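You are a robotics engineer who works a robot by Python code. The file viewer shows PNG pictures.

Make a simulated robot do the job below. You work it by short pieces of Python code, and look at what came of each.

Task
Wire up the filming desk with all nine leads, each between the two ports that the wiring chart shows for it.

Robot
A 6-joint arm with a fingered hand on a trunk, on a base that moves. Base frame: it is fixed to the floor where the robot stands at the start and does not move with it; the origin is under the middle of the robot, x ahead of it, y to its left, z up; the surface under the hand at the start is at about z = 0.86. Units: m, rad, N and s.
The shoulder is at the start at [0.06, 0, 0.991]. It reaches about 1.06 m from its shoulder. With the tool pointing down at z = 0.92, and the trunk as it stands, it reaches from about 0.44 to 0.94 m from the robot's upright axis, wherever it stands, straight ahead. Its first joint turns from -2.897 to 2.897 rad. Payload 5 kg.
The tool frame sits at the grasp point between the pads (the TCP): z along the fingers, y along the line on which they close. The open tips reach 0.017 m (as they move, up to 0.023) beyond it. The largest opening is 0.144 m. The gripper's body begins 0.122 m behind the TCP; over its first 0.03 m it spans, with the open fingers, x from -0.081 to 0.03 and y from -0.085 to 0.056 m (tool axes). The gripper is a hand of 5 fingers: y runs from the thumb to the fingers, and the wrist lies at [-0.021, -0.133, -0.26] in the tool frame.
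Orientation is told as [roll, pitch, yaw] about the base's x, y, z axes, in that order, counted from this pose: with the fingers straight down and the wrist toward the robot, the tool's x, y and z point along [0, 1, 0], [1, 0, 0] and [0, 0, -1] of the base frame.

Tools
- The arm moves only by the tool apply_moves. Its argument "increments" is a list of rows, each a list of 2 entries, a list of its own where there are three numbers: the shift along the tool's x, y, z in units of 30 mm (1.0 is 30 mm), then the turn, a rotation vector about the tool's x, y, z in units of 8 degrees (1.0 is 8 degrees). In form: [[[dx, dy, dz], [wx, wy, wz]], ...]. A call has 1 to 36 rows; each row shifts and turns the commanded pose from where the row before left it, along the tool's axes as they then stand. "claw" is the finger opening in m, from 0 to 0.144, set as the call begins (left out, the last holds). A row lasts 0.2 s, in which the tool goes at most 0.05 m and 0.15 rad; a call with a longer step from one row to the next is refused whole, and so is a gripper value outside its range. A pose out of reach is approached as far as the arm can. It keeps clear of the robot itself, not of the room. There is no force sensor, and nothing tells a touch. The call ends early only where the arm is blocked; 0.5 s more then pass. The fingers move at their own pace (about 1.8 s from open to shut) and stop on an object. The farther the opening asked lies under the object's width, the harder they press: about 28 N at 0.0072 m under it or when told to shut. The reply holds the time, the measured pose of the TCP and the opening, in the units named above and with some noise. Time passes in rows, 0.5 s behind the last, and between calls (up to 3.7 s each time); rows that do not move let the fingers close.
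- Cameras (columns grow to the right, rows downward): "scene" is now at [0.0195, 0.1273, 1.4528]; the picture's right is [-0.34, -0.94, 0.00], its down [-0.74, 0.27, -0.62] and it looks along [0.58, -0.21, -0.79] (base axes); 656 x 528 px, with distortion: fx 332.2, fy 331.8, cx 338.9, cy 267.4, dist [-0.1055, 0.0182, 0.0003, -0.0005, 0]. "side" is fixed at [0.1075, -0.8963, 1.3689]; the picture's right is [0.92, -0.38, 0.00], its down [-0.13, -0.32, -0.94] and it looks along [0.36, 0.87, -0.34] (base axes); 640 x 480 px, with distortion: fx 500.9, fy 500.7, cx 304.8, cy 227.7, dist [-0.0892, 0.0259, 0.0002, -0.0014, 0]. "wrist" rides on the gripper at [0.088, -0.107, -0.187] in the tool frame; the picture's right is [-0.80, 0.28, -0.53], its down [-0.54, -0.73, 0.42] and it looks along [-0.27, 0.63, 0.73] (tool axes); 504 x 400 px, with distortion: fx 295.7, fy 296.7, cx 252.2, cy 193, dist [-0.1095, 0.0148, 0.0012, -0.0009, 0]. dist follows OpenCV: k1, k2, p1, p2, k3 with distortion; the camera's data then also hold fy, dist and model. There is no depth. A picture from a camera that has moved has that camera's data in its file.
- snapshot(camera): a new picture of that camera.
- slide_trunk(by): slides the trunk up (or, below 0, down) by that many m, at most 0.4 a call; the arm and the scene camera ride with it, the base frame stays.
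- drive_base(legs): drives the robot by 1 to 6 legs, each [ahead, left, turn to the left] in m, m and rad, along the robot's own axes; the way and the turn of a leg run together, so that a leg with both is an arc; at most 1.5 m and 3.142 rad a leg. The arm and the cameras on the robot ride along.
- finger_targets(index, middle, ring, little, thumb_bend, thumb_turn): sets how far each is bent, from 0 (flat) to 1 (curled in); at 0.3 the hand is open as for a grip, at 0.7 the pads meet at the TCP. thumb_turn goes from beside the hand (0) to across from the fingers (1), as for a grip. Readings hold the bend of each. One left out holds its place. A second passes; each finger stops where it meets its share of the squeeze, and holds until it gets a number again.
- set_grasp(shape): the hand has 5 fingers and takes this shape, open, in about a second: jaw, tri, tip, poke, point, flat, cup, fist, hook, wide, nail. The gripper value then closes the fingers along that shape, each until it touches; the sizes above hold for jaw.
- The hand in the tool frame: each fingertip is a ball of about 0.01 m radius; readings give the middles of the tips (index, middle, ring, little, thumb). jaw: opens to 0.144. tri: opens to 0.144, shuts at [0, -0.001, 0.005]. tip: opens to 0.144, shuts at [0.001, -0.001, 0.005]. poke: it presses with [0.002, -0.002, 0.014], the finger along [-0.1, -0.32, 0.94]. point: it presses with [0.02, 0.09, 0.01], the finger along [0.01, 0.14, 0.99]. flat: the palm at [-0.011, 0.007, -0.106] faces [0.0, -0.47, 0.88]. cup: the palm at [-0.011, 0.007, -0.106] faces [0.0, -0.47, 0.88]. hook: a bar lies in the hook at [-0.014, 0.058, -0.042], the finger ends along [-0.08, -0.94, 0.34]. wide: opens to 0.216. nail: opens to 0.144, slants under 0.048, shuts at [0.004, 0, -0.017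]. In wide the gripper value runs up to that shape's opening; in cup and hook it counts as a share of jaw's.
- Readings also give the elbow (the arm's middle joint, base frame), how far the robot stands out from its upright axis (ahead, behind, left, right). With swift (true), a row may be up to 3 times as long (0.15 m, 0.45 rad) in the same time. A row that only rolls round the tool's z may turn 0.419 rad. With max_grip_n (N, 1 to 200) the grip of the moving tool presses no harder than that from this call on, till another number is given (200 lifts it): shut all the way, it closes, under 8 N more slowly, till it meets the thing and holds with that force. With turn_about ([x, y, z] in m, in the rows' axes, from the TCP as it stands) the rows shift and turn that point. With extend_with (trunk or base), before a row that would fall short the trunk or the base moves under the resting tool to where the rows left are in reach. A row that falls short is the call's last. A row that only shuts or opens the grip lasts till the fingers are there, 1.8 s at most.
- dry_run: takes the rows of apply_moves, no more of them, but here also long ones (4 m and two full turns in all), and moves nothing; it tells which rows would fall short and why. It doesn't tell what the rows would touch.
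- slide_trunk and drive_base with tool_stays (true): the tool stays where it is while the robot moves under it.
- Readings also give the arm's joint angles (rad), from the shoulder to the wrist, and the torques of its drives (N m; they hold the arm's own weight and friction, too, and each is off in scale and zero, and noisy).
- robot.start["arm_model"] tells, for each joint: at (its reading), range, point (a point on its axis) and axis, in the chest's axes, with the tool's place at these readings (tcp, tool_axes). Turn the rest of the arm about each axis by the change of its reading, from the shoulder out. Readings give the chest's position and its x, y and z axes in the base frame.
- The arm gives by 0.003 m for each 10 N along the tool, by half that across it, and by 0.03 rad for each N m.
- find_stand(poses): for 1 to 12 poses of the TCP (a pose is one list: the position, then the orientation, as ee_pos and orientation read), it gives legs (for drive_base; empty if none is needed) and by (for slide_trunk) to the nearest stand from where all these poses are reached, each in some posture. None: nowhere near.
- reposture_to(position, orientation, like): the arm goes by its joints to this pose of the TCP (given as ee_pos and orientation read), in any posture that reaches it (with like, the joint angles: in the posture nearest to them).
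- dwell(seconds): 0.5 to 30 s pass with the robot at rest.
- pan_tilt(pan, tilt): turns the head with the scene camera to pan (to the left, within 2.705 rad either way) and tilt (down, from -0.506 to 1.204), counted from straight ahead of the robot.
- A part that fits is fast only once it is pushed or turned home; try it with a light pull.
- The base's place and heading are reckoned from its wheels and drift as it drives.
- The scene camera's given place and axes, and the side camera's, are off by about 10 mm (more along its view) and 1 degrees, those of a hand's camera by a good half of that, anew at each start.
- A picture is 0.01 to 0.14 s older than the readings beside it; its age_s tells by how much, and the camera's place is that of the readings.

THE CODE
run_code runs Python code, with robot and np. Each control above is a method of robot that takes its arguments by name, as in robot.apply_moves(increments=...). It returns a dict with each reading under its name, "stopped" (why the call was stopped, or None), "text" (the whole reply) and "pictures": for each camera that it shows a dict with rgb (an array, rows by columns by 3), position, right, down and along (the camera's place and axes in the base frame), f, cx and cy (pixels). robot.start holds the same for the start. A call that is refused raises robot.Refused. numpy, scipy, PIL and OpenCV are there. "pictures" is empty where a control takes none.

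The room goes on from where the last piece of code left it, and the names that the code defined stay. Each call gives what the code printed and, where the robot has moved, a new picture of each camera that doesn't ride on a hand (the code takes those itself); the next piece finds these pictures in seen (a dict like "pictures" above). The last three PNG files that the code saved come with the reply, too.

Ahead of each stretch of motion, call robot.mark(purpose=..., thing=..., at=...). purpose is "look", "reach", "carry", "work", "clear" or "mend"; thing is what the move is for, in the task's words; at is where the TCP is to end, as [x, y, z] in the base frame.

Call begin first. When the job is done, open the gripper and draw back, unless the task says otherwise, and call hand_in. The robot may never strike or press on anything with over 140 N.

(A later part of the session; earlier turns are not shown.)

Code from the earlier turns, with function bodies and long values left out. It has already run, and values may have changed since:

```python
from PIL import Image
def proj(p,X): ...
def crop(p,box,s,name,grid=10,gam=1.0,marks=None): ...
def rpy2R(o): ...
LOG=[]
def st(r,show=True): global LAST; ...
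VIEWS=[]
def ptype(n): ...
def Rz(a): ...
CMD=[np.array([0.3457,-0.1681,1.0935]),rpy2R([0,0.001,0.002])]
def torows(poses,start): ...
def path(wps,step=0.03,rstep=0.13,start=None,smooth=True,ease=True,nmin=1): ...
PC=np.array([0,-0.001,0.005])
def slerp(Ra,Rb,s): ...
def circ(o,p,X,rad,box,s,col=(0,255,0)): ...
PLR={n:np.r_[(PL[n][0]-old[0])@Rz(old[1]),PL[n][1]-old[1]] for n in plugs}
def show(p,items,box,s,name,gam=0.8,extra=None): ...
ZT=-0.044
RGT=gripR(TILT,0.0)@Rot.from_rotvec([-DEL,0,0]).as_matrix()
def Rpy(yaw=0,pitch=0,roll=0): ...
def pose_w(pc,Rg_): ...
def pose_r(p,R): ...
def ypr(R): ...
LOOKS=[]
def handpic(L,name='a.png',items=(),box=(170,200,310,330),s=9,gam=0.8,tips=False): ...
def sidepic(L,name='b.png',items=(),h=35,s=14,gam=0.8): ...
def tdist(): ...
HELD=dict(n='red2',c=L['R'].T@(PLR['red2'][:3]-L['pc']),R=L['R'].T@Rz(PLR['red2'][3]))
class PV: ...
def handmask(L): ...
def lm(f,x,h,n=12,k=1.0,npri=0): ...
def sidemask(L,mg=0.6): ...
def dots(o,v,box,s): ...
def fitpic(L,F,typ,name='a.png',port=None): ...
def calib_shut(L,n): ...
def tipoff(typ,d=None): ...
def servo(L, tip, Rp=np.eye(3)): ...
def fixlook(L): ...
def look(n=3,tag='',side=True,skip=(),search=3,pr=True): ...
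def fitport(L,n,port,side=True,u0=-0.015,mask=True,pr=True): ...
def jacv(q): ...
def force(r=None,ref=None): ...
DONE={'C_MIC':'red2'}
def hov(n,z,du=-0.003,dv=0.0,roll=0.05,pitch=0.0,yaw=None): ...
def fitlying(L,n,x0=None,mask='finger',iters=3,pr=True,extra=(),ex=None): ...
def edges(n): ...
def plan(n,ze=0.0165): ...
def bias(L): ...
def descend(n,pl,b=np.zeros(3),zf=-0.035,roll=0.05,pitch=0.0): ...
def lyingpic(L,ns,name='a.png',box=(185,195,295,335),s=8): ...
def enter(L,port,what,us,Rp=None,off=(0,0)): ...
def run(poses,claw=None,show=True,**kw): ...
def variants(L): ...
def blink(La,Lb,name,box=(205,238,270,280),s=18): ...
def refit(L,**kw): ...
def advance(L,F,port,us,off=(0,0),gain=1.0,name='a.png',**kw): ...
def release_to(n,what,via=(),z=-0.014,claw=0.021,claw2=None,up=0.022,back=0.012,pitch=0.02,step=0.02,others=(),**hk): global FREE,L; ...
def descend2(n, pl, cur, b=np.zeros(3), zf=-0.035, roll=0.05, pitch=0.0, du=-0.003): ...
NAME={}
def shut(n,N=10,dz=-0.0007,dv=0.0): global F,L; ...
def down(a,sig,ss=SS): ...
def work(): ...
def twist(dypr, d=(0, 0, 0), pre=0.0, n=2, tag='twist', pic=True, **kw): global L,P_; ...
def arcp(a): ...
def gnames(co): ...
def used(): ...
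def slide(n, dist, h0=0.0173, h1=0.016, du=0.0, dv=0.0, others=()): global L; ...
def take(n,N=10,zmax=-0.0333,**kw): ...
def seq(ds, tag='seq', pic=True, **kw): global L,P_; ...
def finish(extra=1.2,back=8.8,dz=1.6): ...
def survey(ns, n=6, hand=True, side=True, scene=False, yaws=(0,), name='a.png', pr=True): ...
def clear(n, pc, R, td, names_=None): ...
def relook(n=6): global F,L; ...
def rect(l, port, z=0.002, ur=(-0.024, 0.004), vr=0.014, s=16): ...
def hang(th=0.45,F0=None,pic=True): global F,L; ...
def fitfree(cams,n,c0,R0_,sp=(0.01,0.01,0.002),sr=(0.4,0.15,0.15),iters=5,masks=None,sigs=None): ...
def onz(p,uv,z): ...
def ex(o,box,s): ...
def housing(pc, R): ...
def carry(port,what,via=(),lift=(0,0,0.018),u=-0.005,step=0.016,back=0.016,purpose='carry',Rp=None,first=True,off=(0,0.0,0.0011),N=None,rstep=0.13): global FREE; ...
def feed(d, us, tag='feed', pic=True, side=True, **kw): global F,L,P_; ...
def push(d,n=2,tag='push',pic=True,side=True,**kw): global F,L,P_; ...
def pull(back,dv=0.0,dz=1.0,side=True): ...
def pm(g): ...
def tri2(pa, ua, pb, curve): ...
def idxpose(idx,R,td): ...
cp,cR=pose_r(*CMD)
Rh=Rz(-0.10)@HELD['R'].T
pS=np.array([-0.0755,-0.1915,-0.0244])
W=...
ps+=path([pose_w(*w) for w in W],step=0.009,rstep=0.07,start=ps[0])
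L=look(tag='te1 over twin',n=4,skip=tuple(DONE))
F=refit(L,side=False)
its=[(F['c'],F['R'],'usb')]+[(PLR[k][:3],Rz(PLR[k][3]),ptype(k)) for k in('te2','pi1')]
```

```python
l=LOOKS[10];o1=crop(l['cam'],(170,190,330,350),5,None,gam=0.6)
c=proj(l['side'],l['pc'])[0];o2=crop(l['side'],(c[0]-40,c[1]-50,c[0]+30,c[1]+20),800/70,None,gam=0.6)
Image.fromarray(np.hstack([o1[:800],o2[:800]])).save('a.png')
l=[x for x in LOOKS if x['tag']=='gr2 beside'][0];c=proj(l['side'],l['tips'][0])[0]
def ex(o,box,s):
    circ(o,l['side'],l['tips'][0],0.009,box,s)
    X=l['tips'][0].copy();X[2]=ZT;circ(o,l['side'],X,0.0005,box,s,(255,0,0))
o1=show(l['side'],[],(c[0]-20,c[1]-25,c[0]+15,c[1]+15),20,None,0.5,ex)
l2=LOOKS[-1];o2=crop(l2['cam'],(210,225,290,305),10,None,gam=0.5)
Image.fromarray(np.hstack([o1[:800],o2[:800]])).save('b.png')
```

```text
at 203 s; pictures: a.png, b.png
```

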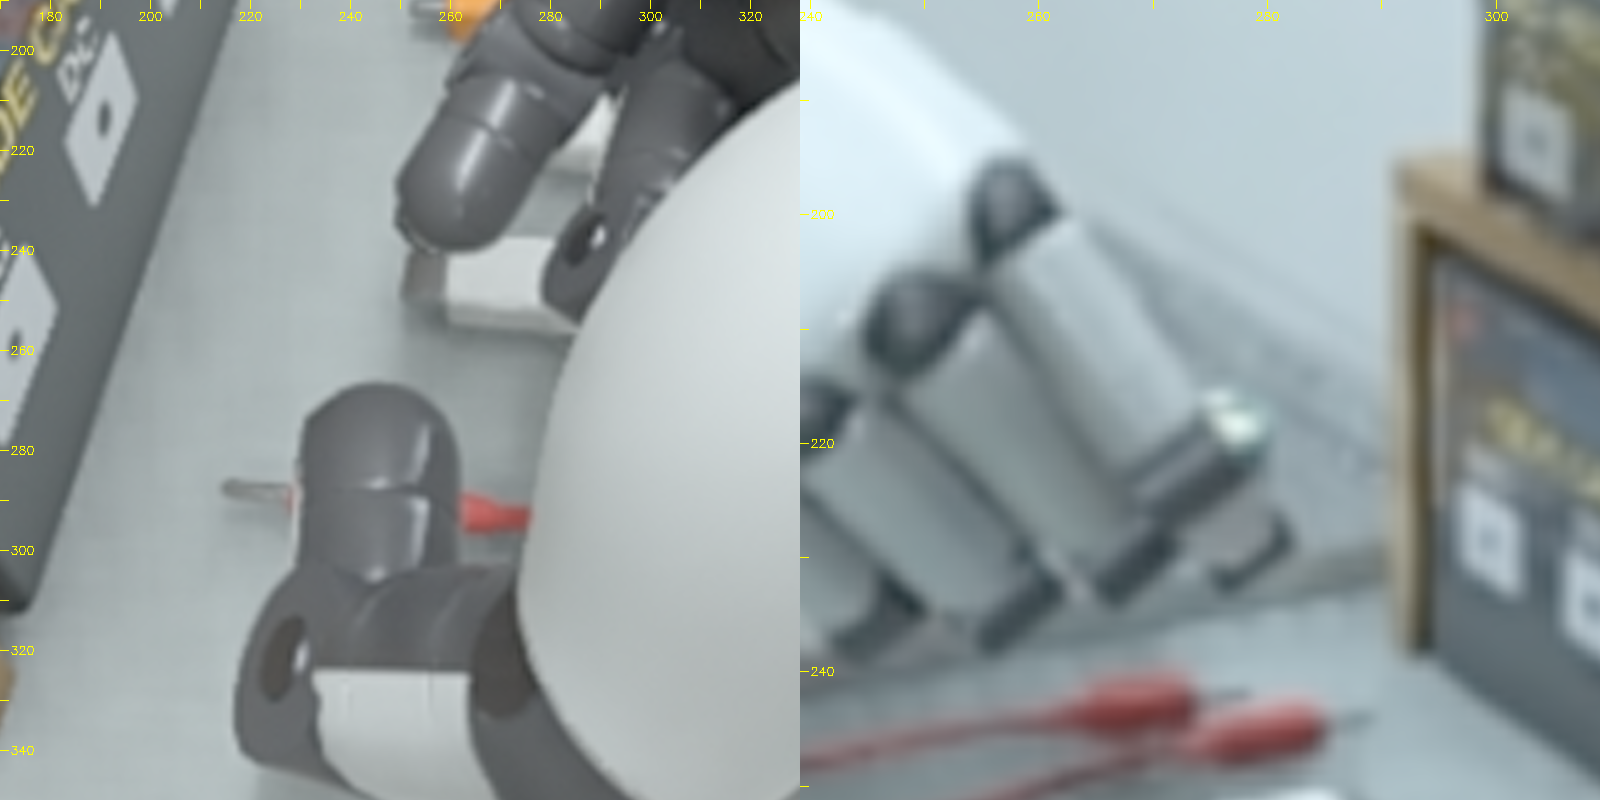

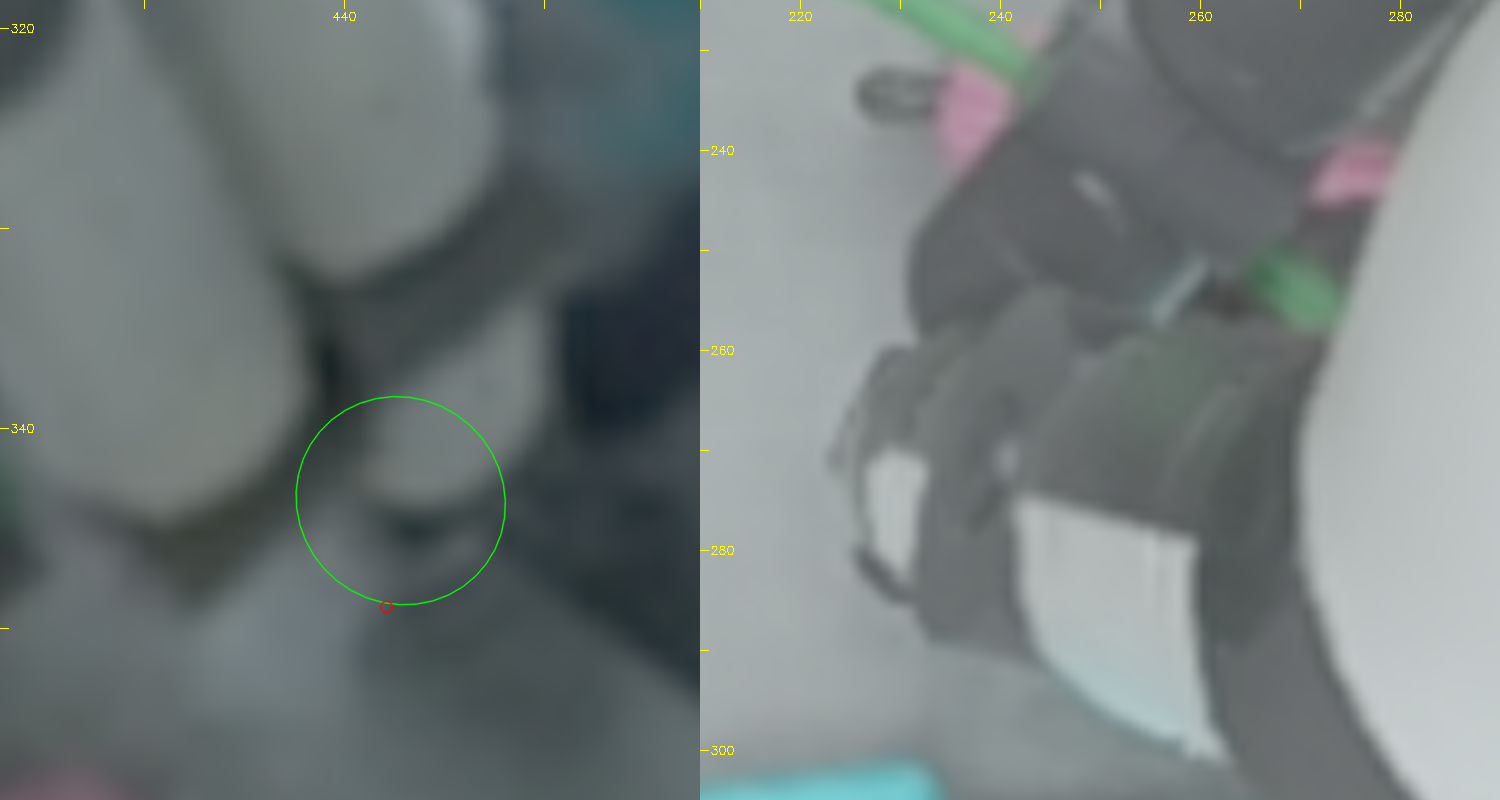

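```python
cp,cR=pose_r(*CMD)
k=dict(du=-0.006,dv=0.0015,roll=0.035,pitch=0.115,yaw=0.25)
H=hov('te1',-0.022,**k);D_=hov('te1',-0.0375,**k)
print(clear('te1',D_[0]+[0,0,0.0015],D_[1],0.041,['te1','te2']),housing(*D_))
robot.mark(purpose='mend',thing='pick up the teal plug again, lower',at=pose_w(*D_)[0].tolist())
ps=path([pose_w(cp+[0.002,0.008,0.006],slerp(cR,H[1],0.25)),pose_w(H[0]+[0,-0.002,0.003],H[1]),pose_w(*H)],step=0.012,rstep=0.09)
ps+=[pose_w(H[0]*(1-f)+D_[0]*f,H[1]) for f in(0.3,0.6,0.82,0.95,1)]
run(ps,claw=0.0205,max_grip_n=20,show=False)
L=look(tag='te1 open',n=5,skip=tuple(DONE));print(force(),(L['tips']*1000).round(1).tolist())
PLR['te1']=fitlying(L,'te1')
print('tips in plug frame',(((L['tips']-PLR['te1'][:3])@Rz(PLR['te1'][3]))*1000).round(1).tolist())
lyingpic(L,('te1','te2'),name='a.png');sidepic(L,'b.png',items=[(PLR[k_][:3],Rz(PLR[k_][3]),ptype(k_)) for k_ in('te2','pi1')],h=50,s=12,gam=0.6)
```

```text
{'index-te1': np.float64(1.6), 'index-te2': np.float64(-1.8), 'thumb-te1': np.float64(1.2)} 84.4
look te1 open 4 ports; pinch [ -67.7 -153.6  -33.5] ypr [0.252 0.114 0.041] | vs cmd [-0.2  0.   4. ] [0.002 0.001 0.006] tipdist 39.6
[  6.1   0.1 -10.4] [[-61.9, -173.8, -33.5], [-71.6, -135.4, -32.6]]
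lying te1 [ -61.1 -154.1  -38.9] 0.208 moved [ 0.16 -0.45 -0.06] cost/n 1.6
tips in plug frame [[-4.9, -19.1, 5.4], [-6.4, 20.4, 6.3]]
at 206 s; pictures: scene, side, a.png, b.png
```

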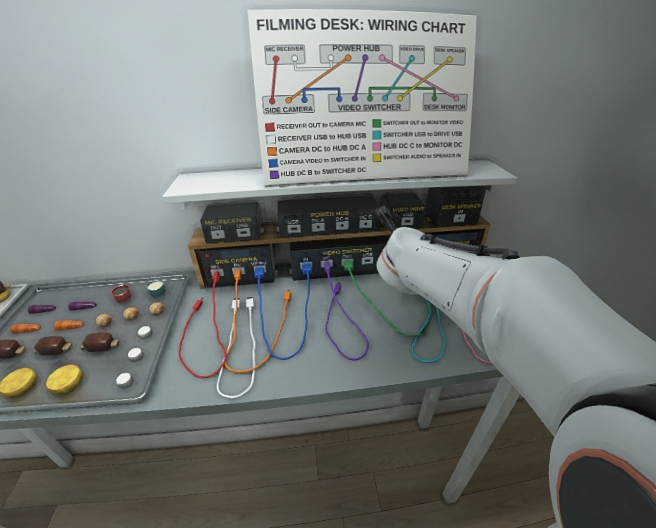

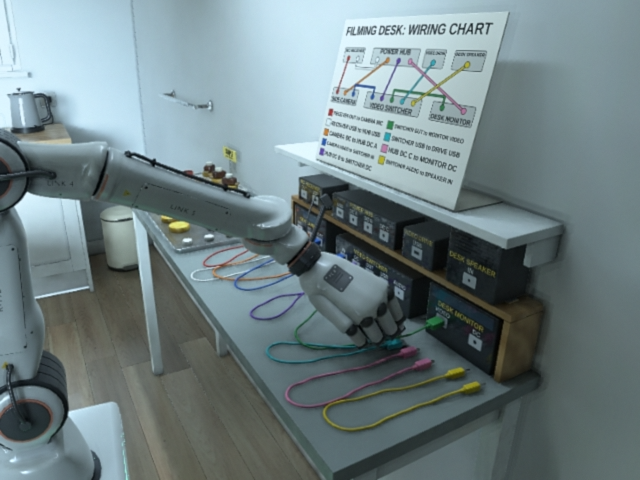

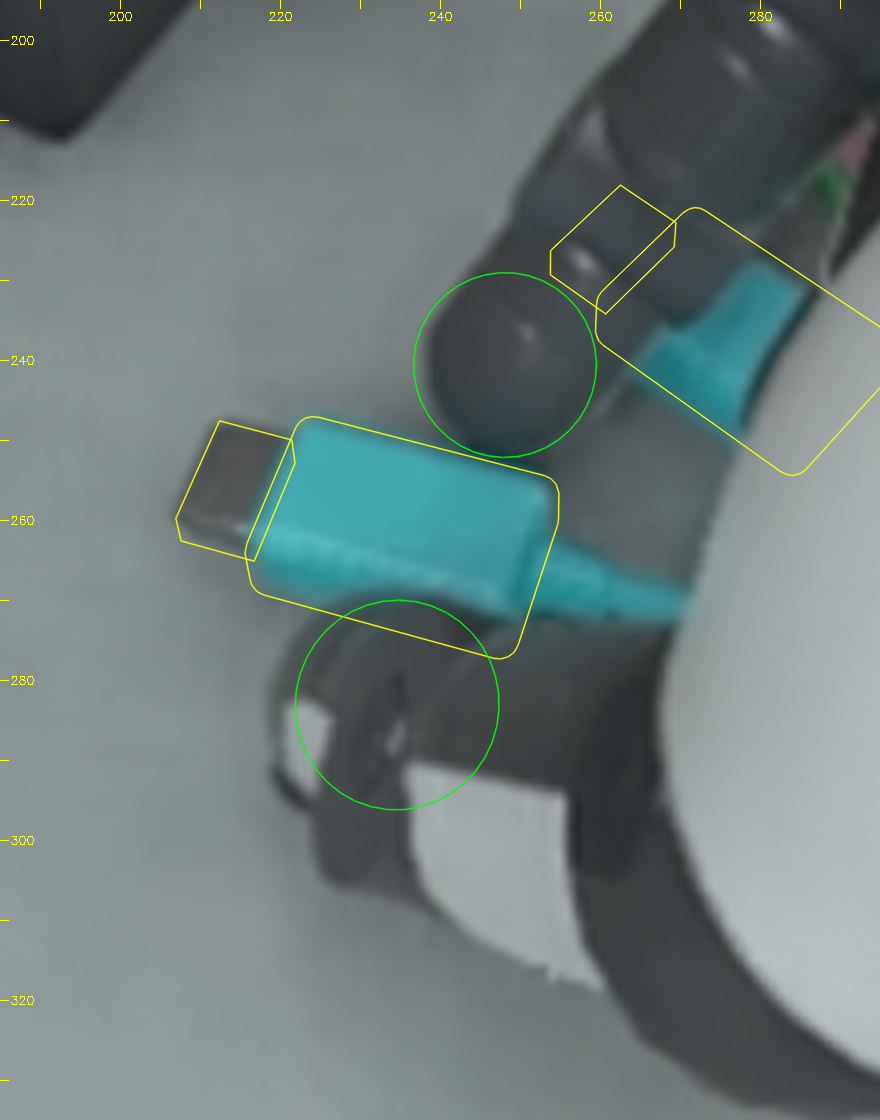

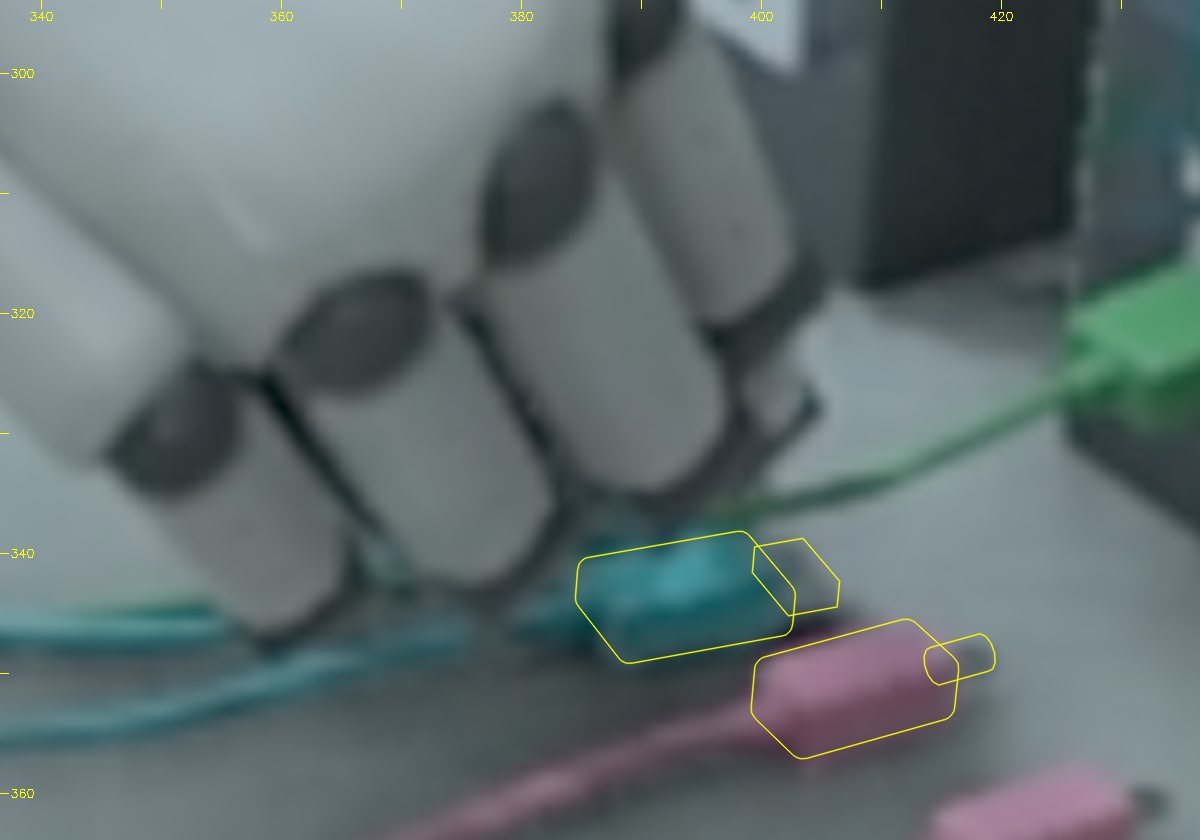

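```python
cp,cR=pose_r(*CMD)
run([pose_w(cp,Rpy(0.225,0.115,0.035))]*2,claw=0.0,max_grip_n=13,show=False)
L=look(tag='te1 shut',n=4,skip=tuple(DONE));print(force(),(L['tips']*1000).round(1).tolist(),LAST['gripper_width'],LAST['bend'])
F=calib_shut(L,'te1');print(((L['tips']-F['c'])@F['R']*1000).round(1).tolist())
handpic(L,'a.png',items=[(F['c'],F['R'],'usb')],box=(195,215,285,305),s=10,gam=0.7,tips=True)
```

```text
look te1 shut 4 ports; pinch [ -67.4 -153.3  -33.7] ypr [0.229 0.113 0.038] | vs cmd [0.1 0.3 3.8] [ 0.003 -0.001  0.003] tipdist 29.9
[ 4.1 -1.  -8.5] [[-64.3, -167.2, -33.2], [-69.0, -137.7, -31.9]] 0.0104 [0.67, 0.95, 0.96, 0.98, 0.67, 1.0]
fit c [ -60.4 -150.9  -38.9] ypr [ 0.171 -0.     0.003] TIP [ -38.8 -147.2  -38.9] d [0.7 3.2 0. ] [-0.038 -0.     0.003] [-0.5 -1.  -0. ] cost 19.9 sd [0.27 0.24 0.05 0.02 0.   0.03]
in hand [ 7.9  0.6 -4.4] [-0.054 -0.115 -0.029]
[[-6.6, -15.4, 5.8], [-6.2, 14.5, 6.9]]
at 207 s; pictures: scene, side, a.png
```

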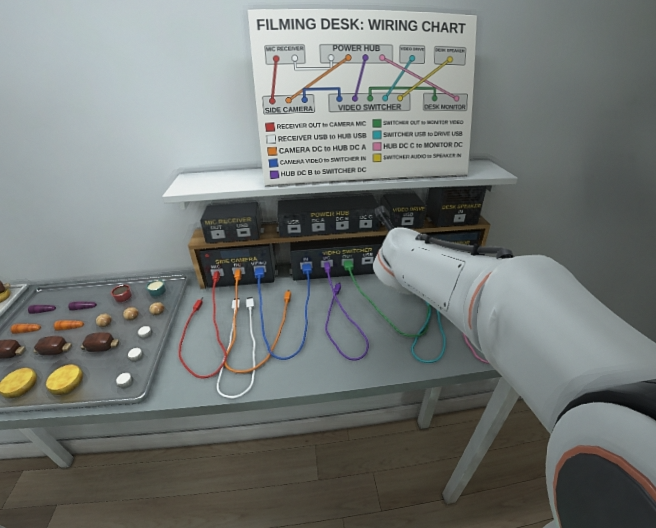

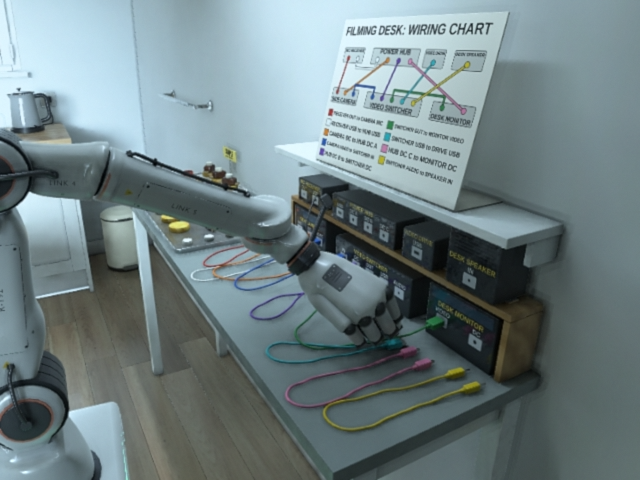

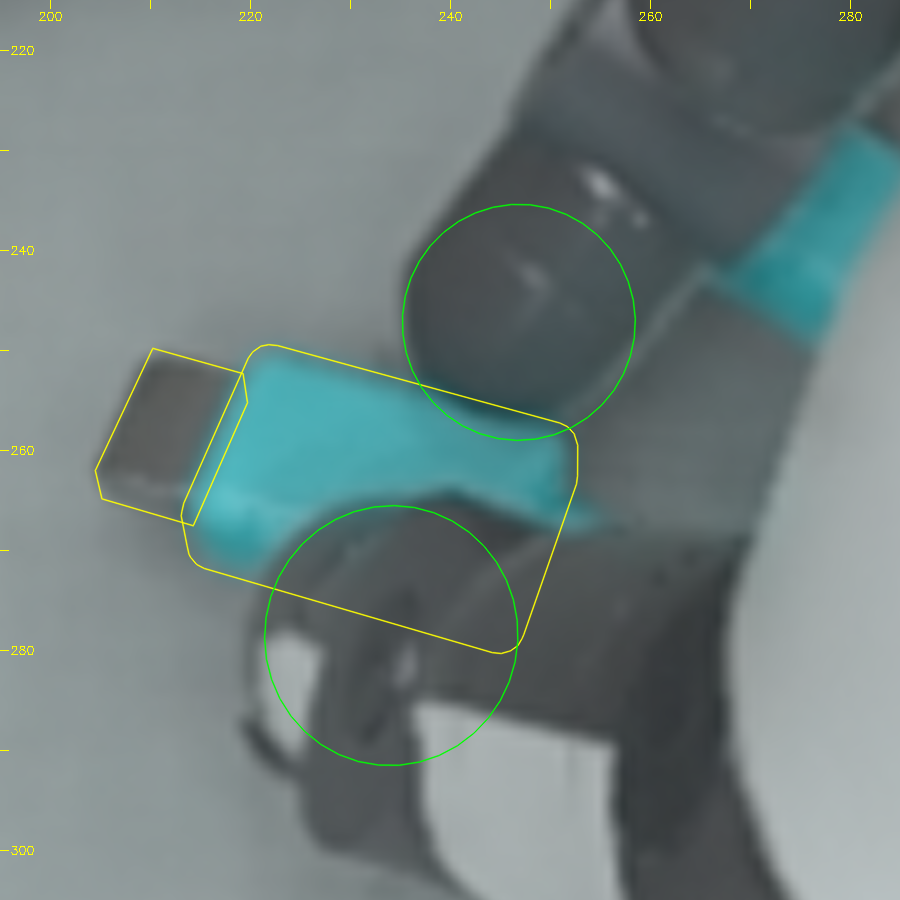

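```python
cp,cR=pose_r(*CMD)
robot.mark(purpose='carry',thing='lift the teal plug',at=pose_w(cp+[0,0,0.016],cR)[0].tolist())
run([pose_w(cp+[0,0,z],cR) for z in(0.003,0.008,0.0135,0.016)],claw=0.0,max_grip_n=5,show=False)
L=look(tag='te1 lifted',n=4,skip=tuple(DONE));print(force(),(L['tips']*1000).round(1).tolist(),LAST['gripper_width'],LAST['bend'])
handpic(L,'a.png',items=[(L['pc']+L['R']@HELD['c'],L['R']@HELD['R'],'usb')],box=(185,215,295,315),s=9,gam=0.7,tips=True)
```

```text
look te1 lifted 5 ports; pinch [ -66.6 -154.3  -22.5] ypr [0.225 0.118 0.034] | vs cmd [ 0.9 -0.7 -1. ] [ 0.     0.002 -0.002] tipdist 25.2
[ 5.6 -0.2 -2.5] [[-61.1, -167.1, -21.9], [-69.6, -143.4, -21.4]] 0.0054 [0.68, 0.95, 0.97, 0.98, 0.68, 1.0]
at 208 s; pictures: scene, side, a.png
```

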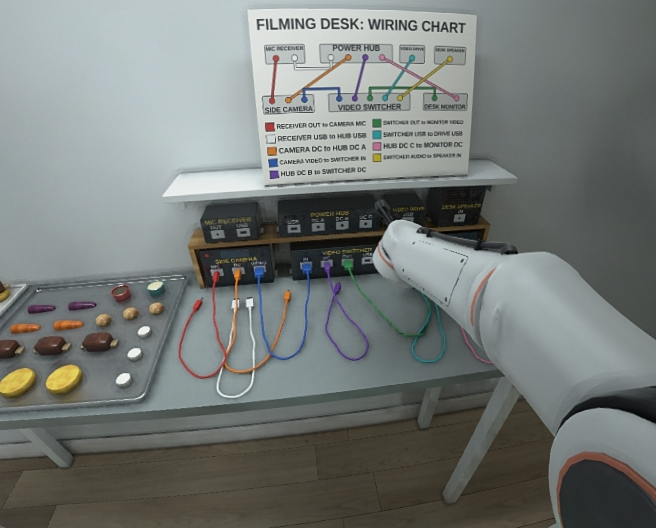

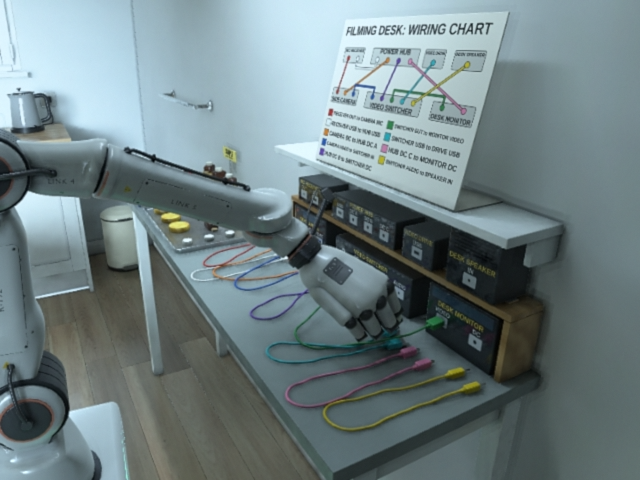

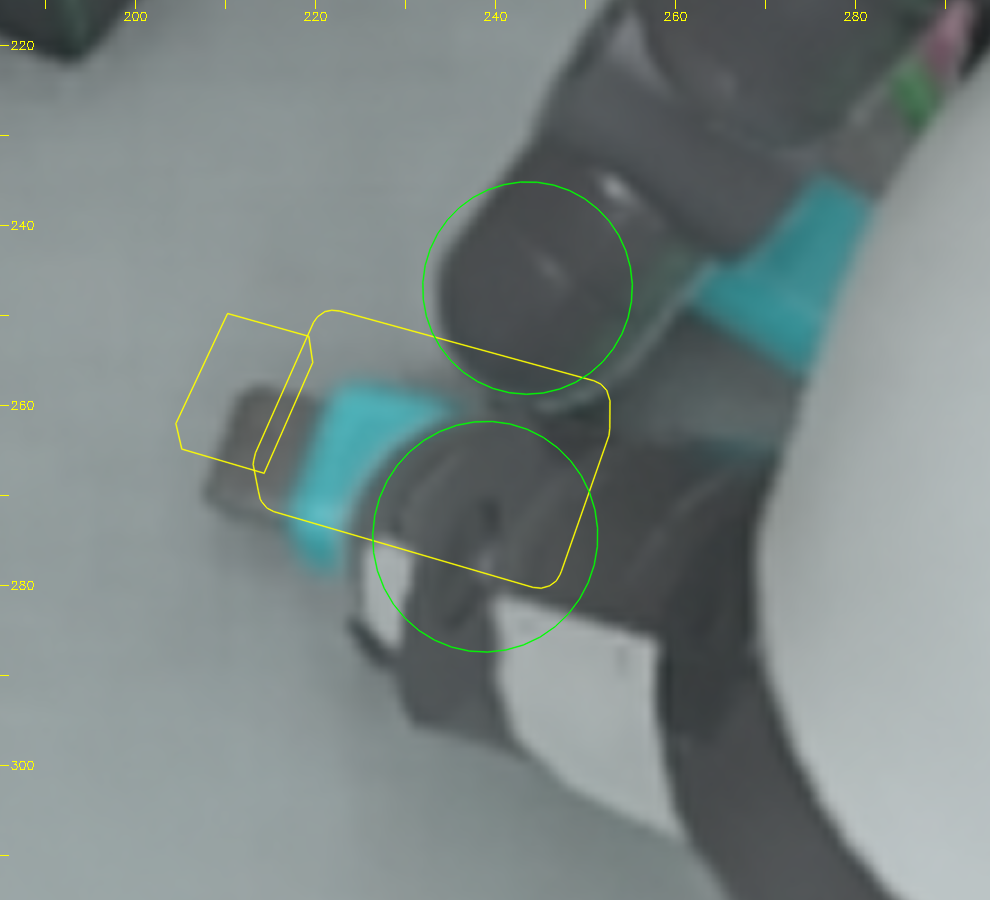

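```python
HELD.clear()
PCN=np.array([0.003,-0.002,-0.0175])
def RN(tau,yaw=0,roll=0):
    M=np.array([[np.cos(tau),0,np.sin(tau)],[0,-1,0],[np.sin(tau),0,-np.cos(tau)]])
    return Rz(yaw)@Rpy(0,0,roll)@M@RGT.T
def npose(pn,R): return np.array(pn)-R@RGT@(PCN-PC),R
def npinch(pc,R): return pc+R@RGT@(PCN-PC)
PLR['te1']=np.array([-0.0604,-0.1512,-0.0389,0.18])
cp,cR=pose_r(*CMD)
A=hov('te1',-0.0328,du=-0.003,dv=0.0012,roll=0.06,pitch=0.11,yaw=0.21)
B=(np.array([-0.067,-0.131,-0.0328]),Rpy(0.30,0.11,0.06));C=(np.array([-0.0735,-0.112,-0.0328]),Rpy(0.38,0.11,0.06))
E=npose([-0.086,-0.120,0.036],RN(0.33,0.42))
ps=[pose_w(cp*0.6+A[0]*0.4+[0,0,0.003],slerp(cR,A[1],0.5))]
ps+=path([pose_w(*A)],step=0.005,start=ps[-1])
ps+=path([pose_w(*B),pose_w(*C)],step=0.007,rstep=0.05,start=ps[-1])
n1=len(ps)
ps+=path([pose_w(C[0]+[-0.001,-0.002,0.018],slerp(C[1],E[1],0.15)),pose_w(*E)],step=0.016,rstep=0.1,start=ps[-1])
print(n1,len(ps),clear('te1',A[0],A[1],0.041,['te1','te2']),min(housing(*pose_r(*p)) for p in ps),ypr(E[1]))
def dry2(ps):
    t=robot.dry_run(increments=torows(ps,CMD))['text'];print(t.split('\n')[0][:300])
dry2(ps+[pose_w(*npose([-0.072,-0.116,-0.034],RN(0.2,0.5)))])
```

```text
11 16 {'index-te1': np.float64(2.3), 'index-te2': np.float64(2.4), 'thumb-te1': np.float64(1.3)} 63.1 [0.4755 0.3835 0.0801]
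every row is in reach
at 208 s; pictures: scene, side
```

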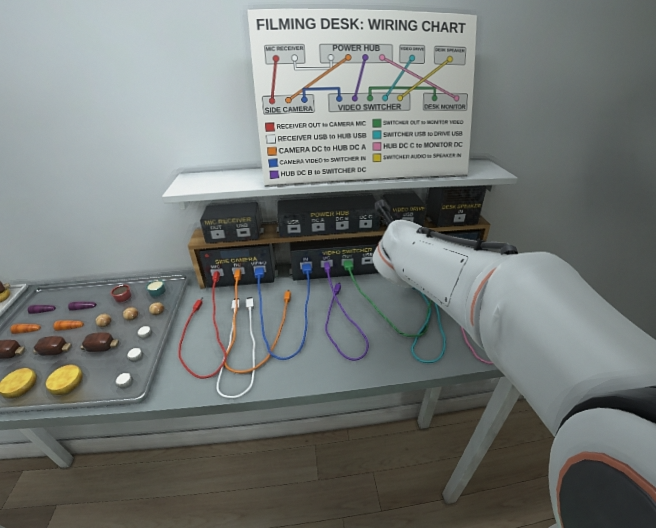

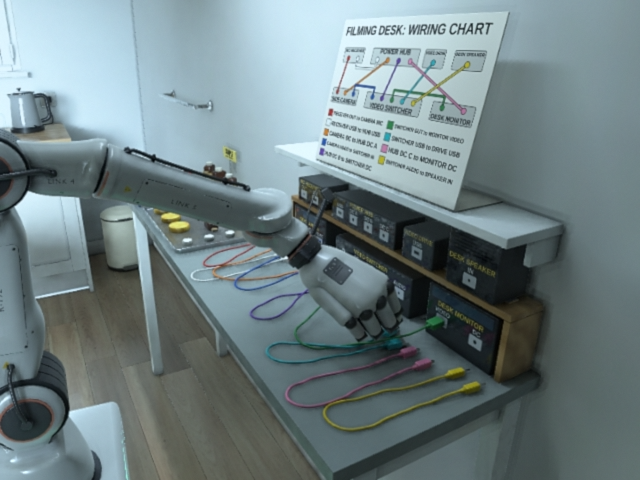

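```python
robot.mark(purpose='mend',thing='ease the teal plug clear of its twin',at=pose_w(*C)[0].tolist())
p2=ps[:n1-1]+[pose_w(C[0]+[0,0,-0.0015],C[1]),pose_w(C[0]+[0,-0.0005,-0.0038],C[1])]
run(p2,claw=0.021,max_grip_n=20,show=False)
L=look(tag='te1 slid',n=6,skip=tuple(DONE));print(force(),(L['tips']*1000).round(1).tolist(),list(VIEWS[L['i']]['ob']))
PLR['te1']=fitlying(L,'te1',x0=np.array([-0.069,-0.112,-0.0389,0.45]),iters=6)
print('tips in plug frame',(((L['tips']-PLR['te1'][:3])@Rz(PLR['te1'][3]))*1000).round(1).tolist())
lyingpic(L,('te1','te2'),name='a.png');sidepic(L,'b.png',items=[(PLR[k_][:3],Rz(PLR[k_][3]),ptype(k_)) for k_ in('te2','pi1')],h=55,s=11,gam=0.6)
```

```text
look te1 slid 4 ports; pinch [ -74.1 -114.   -33.8] ypr [0.385 0.105 0.061] | vs cmd [-0.6 -1.5  2.8] [ 0.005 -0.004  0.003] tipdist 39.7
[ 5.9  2.5 -9.9] [[-66.1, -132.3, -33.3], [-80.8, -95.5, -32.3]] ['D_USB', 'W_USB', 'W_AUD', 'M_DC']
lying te1 [ -73.9 -114.   -38.9] 0.699 moved [-4.89 -2.03  0.25] cost/n 2.0
tips in plug frame [[-5.7, -19.0, 5.6], [6.7, 18.7, 6.6]]
at 211 s; pictures: scene, side, a.png, b.png
```

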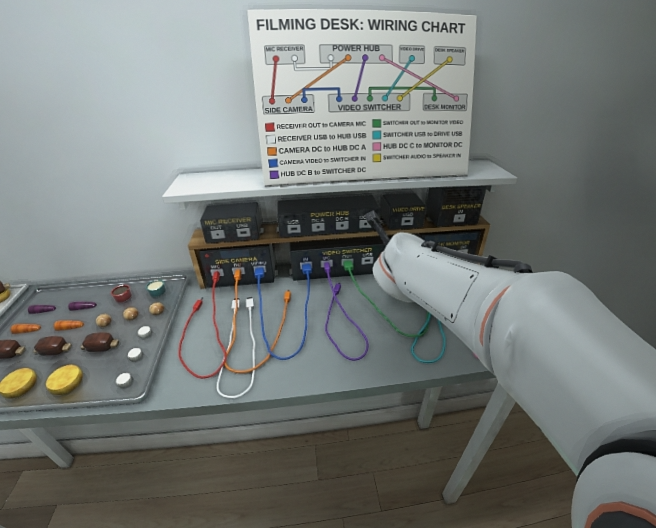

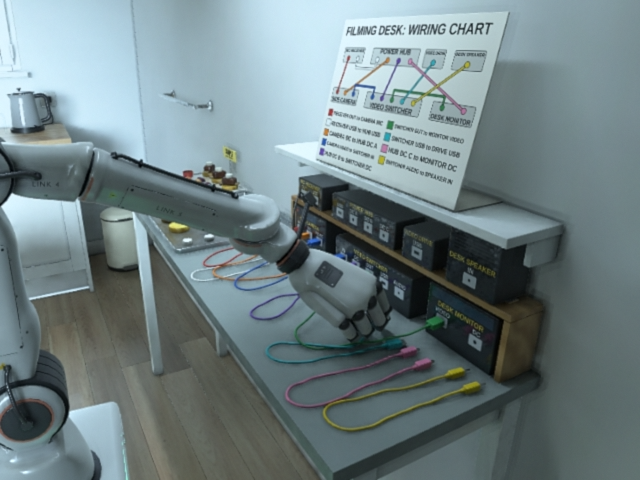

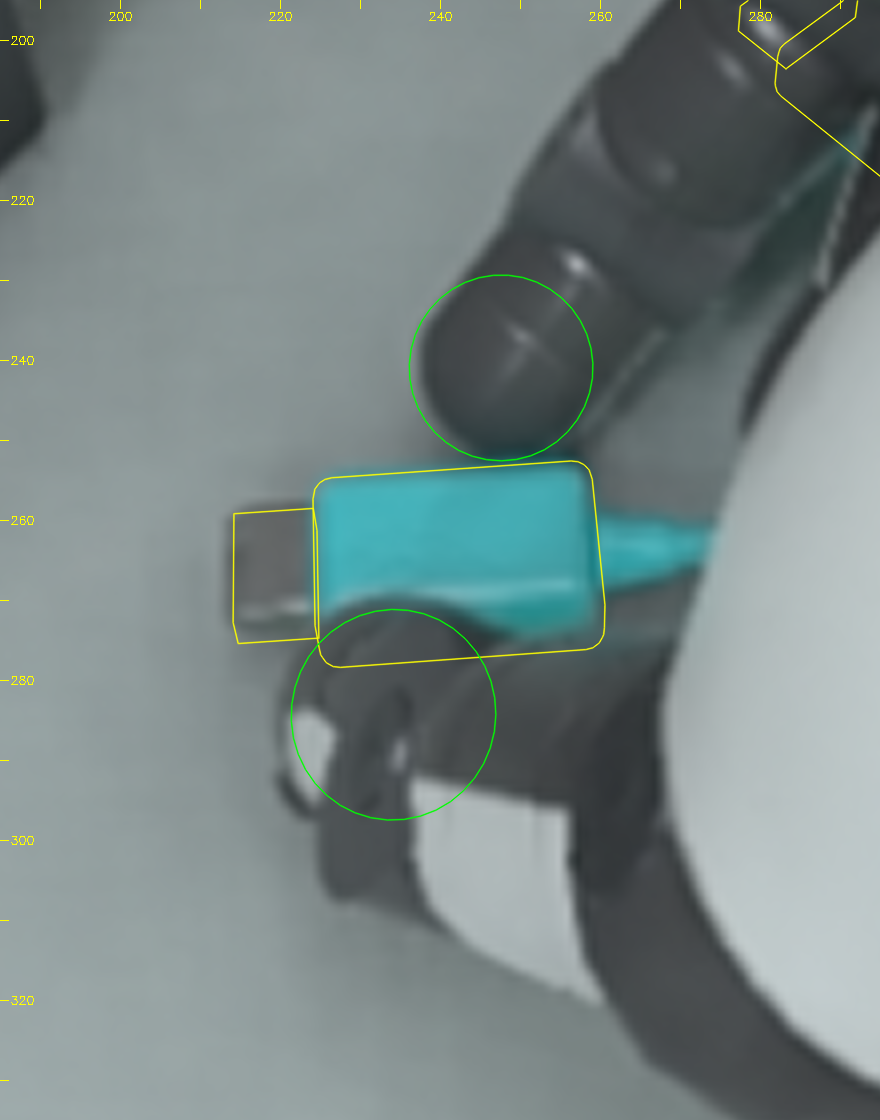

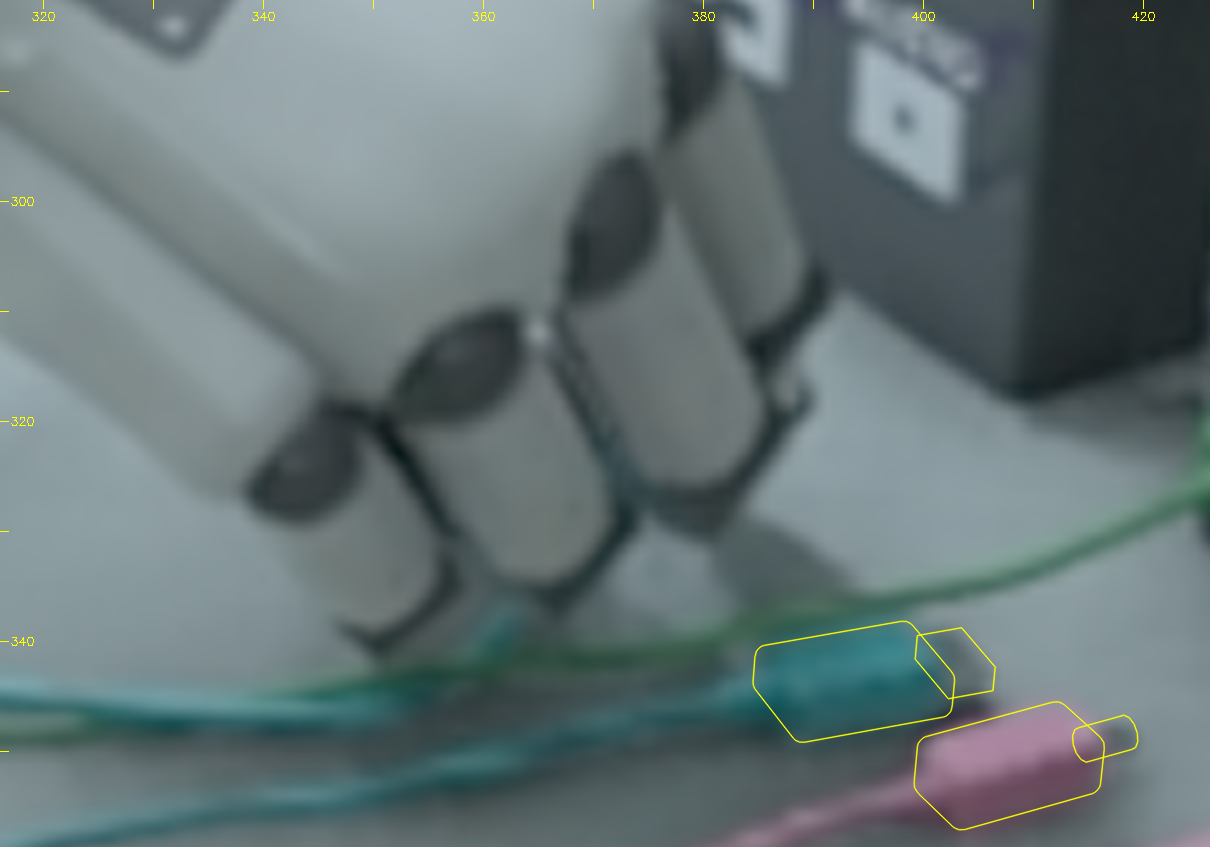

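```python
cp,cR=pose_r(*CMD)
E=npose([-0.079,-0.117,0.026],RN(0.26,0.64))
ps=path([pose_w(cp+[0,0,0.016],Rpy(0.47,0.13,0.06)),pose_w(*E)],step=0.014,rstep=0.1)
dry2(ps+[pose_w(*npose([-0.077,-0.116,-0.035],RN(0.1,0.72)))]);print(min(housing(*pose_r(*p)) for p in ps))
robot.mark(purpose='mend',thing='change to the nail pinch for the flat teal plug',at=ps[-1][0].tolist())
run(ps,show=False)
r=robot.set_grasp(shape='nail');st(r)
L=look(tag='te1 nail wide',n=4,skip=tuple(DONE))
PLR['te1']=fitlying(L,'te1',mask='none',iters=6)
handpic(L,'a.png',items=[(PLR[k][:3],Rz(PLR[k][3]),'usb') for k in('te1','te2')],box=(120,120,400,400),s=4,tips=True)
```

```text
every row is in reach
65.8
t 213.6 stopped None pos [0.5447, -0.1953, 0.9159] ori [0.261, 0.002, -0.82] w 0.139 
 q [-0.044, -0.026, 0.0, 1.824, -0.714, 0.916, 0.953] tau [0.58, -18.76, -0.11, -14.9, -1.09, -1.85, 0.09] 
 chest [-0.1091, -0.1764, 0.861] base [-0.1093, -0.1777, 0.004] tips [-0.0001, 0.0804, 0.0038] [0.0002, -0.0819, 0.0031] bend [0.3, 0.93, 0.95, 0.96, 0.32, 0.97]
look te1 nail wide 5 ports; pinch [ -76.7 -116.5    3.1] ypr [0.704 0.452 0.087] | vs cmd [-0.6 -0.4 -0.4] [0.005 0.    0.003] tipdist 162.3
lying te1 [ -70.4 -116.   -38.9] 0.677 moved [ 3.44 -2.02 -0.02] cost/n 1.1
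at 214 s; pictures: scene, side, a.png
```

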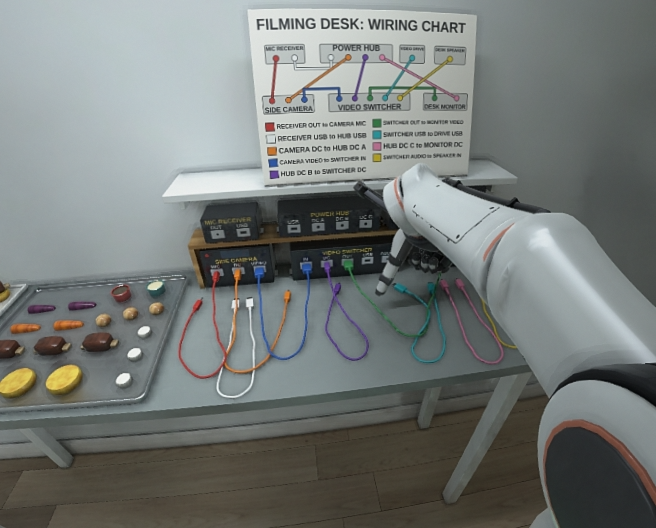

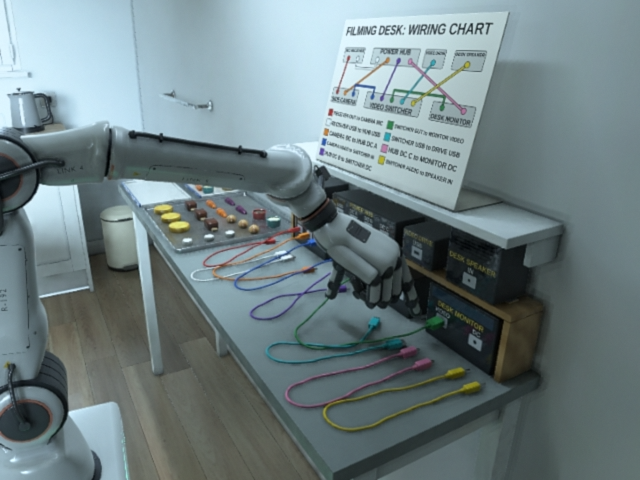

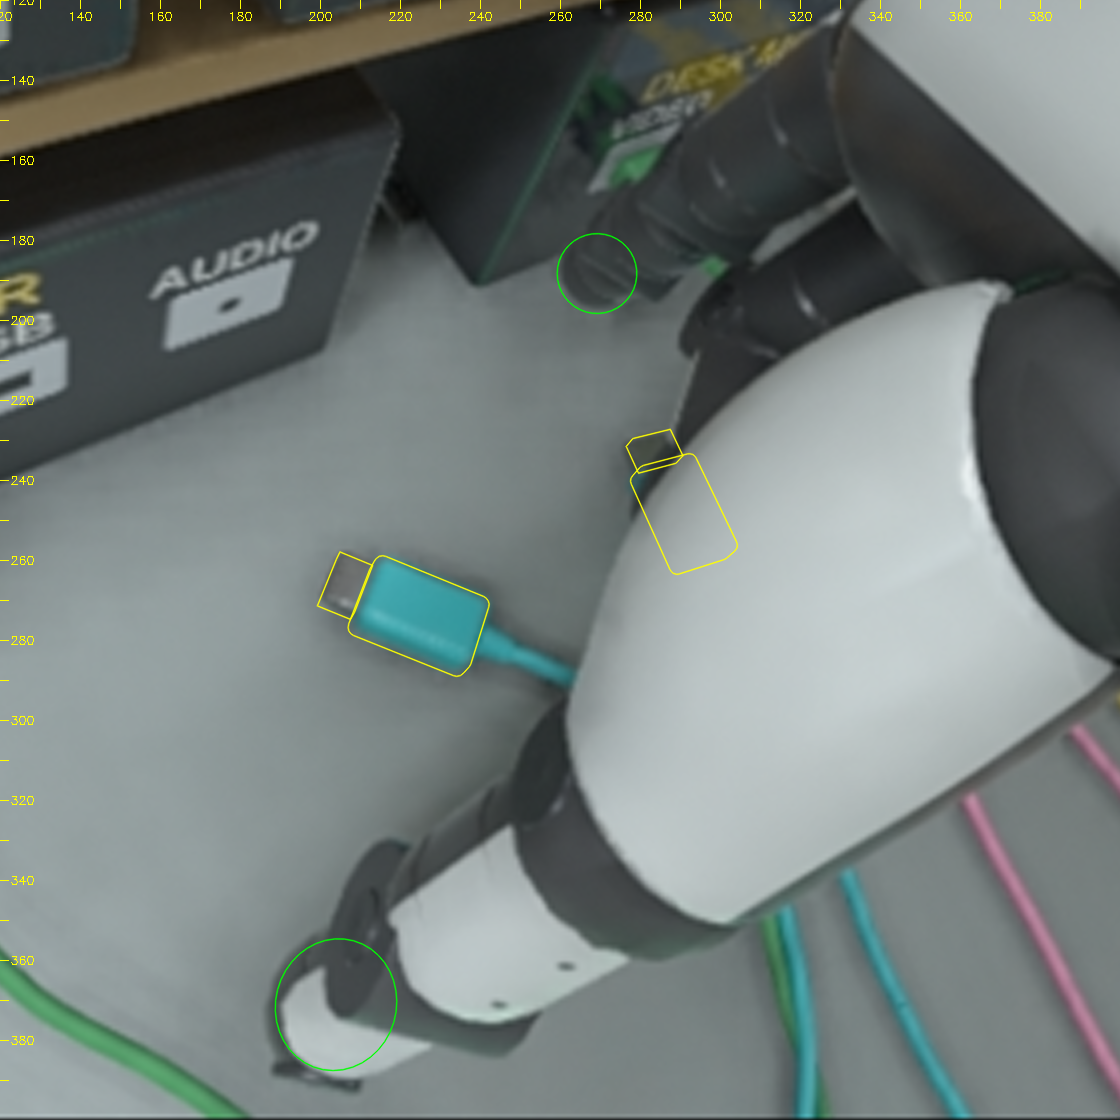

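```python
def nhov(n,z,du=-0.004,dv=0.0,tau=0.26,roll=0.0,yaw=None):
    y=PLR[n][3] if yaw is None else yaw;p=PLR[n][:3]+Rz(y)@[du,dv,0];p[2]=z;return npose(p,RN(tau,y,roll))
cp,cR=pose_r(*CMD);H=nhov('te1',-0.017)
robot.mark(purpose='reach',thing=NAME['te1'],at=pose_w(*nhov('te1',-0.033))[0].tolist())
ps=[pose_w(cp*(1-f)+H[0]*f,slerp(cR,H[1],min(1,f*1.5))) for f in(0.02,0.07,0.16,0.3,0.47,0.65,0.82,0.94,1)]
run(ps,claw=0.027,max_grip_n=20,show=False);FREE=LAST
L=look(tag='te1 nail hover',n=6,skip=tuple(DONE));print(LAST['gripper_width'],LAST['bend'],LAST['fingertips'],(L['tips']*1000).round(1).tolist(),npinch(L['pc'],L['R'])*1000)
handpic(L,'a.png',items=[(PLR['te1'][:3],Rz(PLR['te1'][3]),'usb')],box=(195,180,325,340),s=7,tips=True,gam=0.6)
S=survey((),scene=True,n=8)
def tp(p,h,s,dy=0):
    c=proj(p,npinch(L['pc'],L['R']))[0]
    def ex(o,box,s):
        for X in L['tips']: circ(o,p,X,0.01,box,s)
    return show(p,[],(c[0]-h,c[1]-h+dy,c[0]+h,c[1]+h+dy),s,None,0.55,ex)
Image.fromarray(np.hstack([tp(S['side'],35,10),tp(S['scene'],35,10)])).save('b.png')
```

```text
look te1 nail hover 5 ports; pinch [ -70.8 -119.2  -39.7] ypr [0.737 0.451 0.083] | vs cmd [-0.1 -1.7 -0.2] [ 0.003 -0.002  0.   ] tipdist 51.7
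0.0328 [0.71, 0.93, 0.95, 0.96, 0.48, 1.0] [[0.0024, 0.0252, -0.0156], [-0.0128, -0.0053, -0.0678], [-0.0349, -0.0096, -0.0785], [-0.0523, -0.0122, -0.0876], [0.0023, -0.0265, -0.0175]] [[-56.7, -141.4, -19.1], [-89.7, -101.6, -17.4]] [ -73.7234 -120.2533  -17.1645]
at 216 s; pictures: scene, side, a.png, b.png
```

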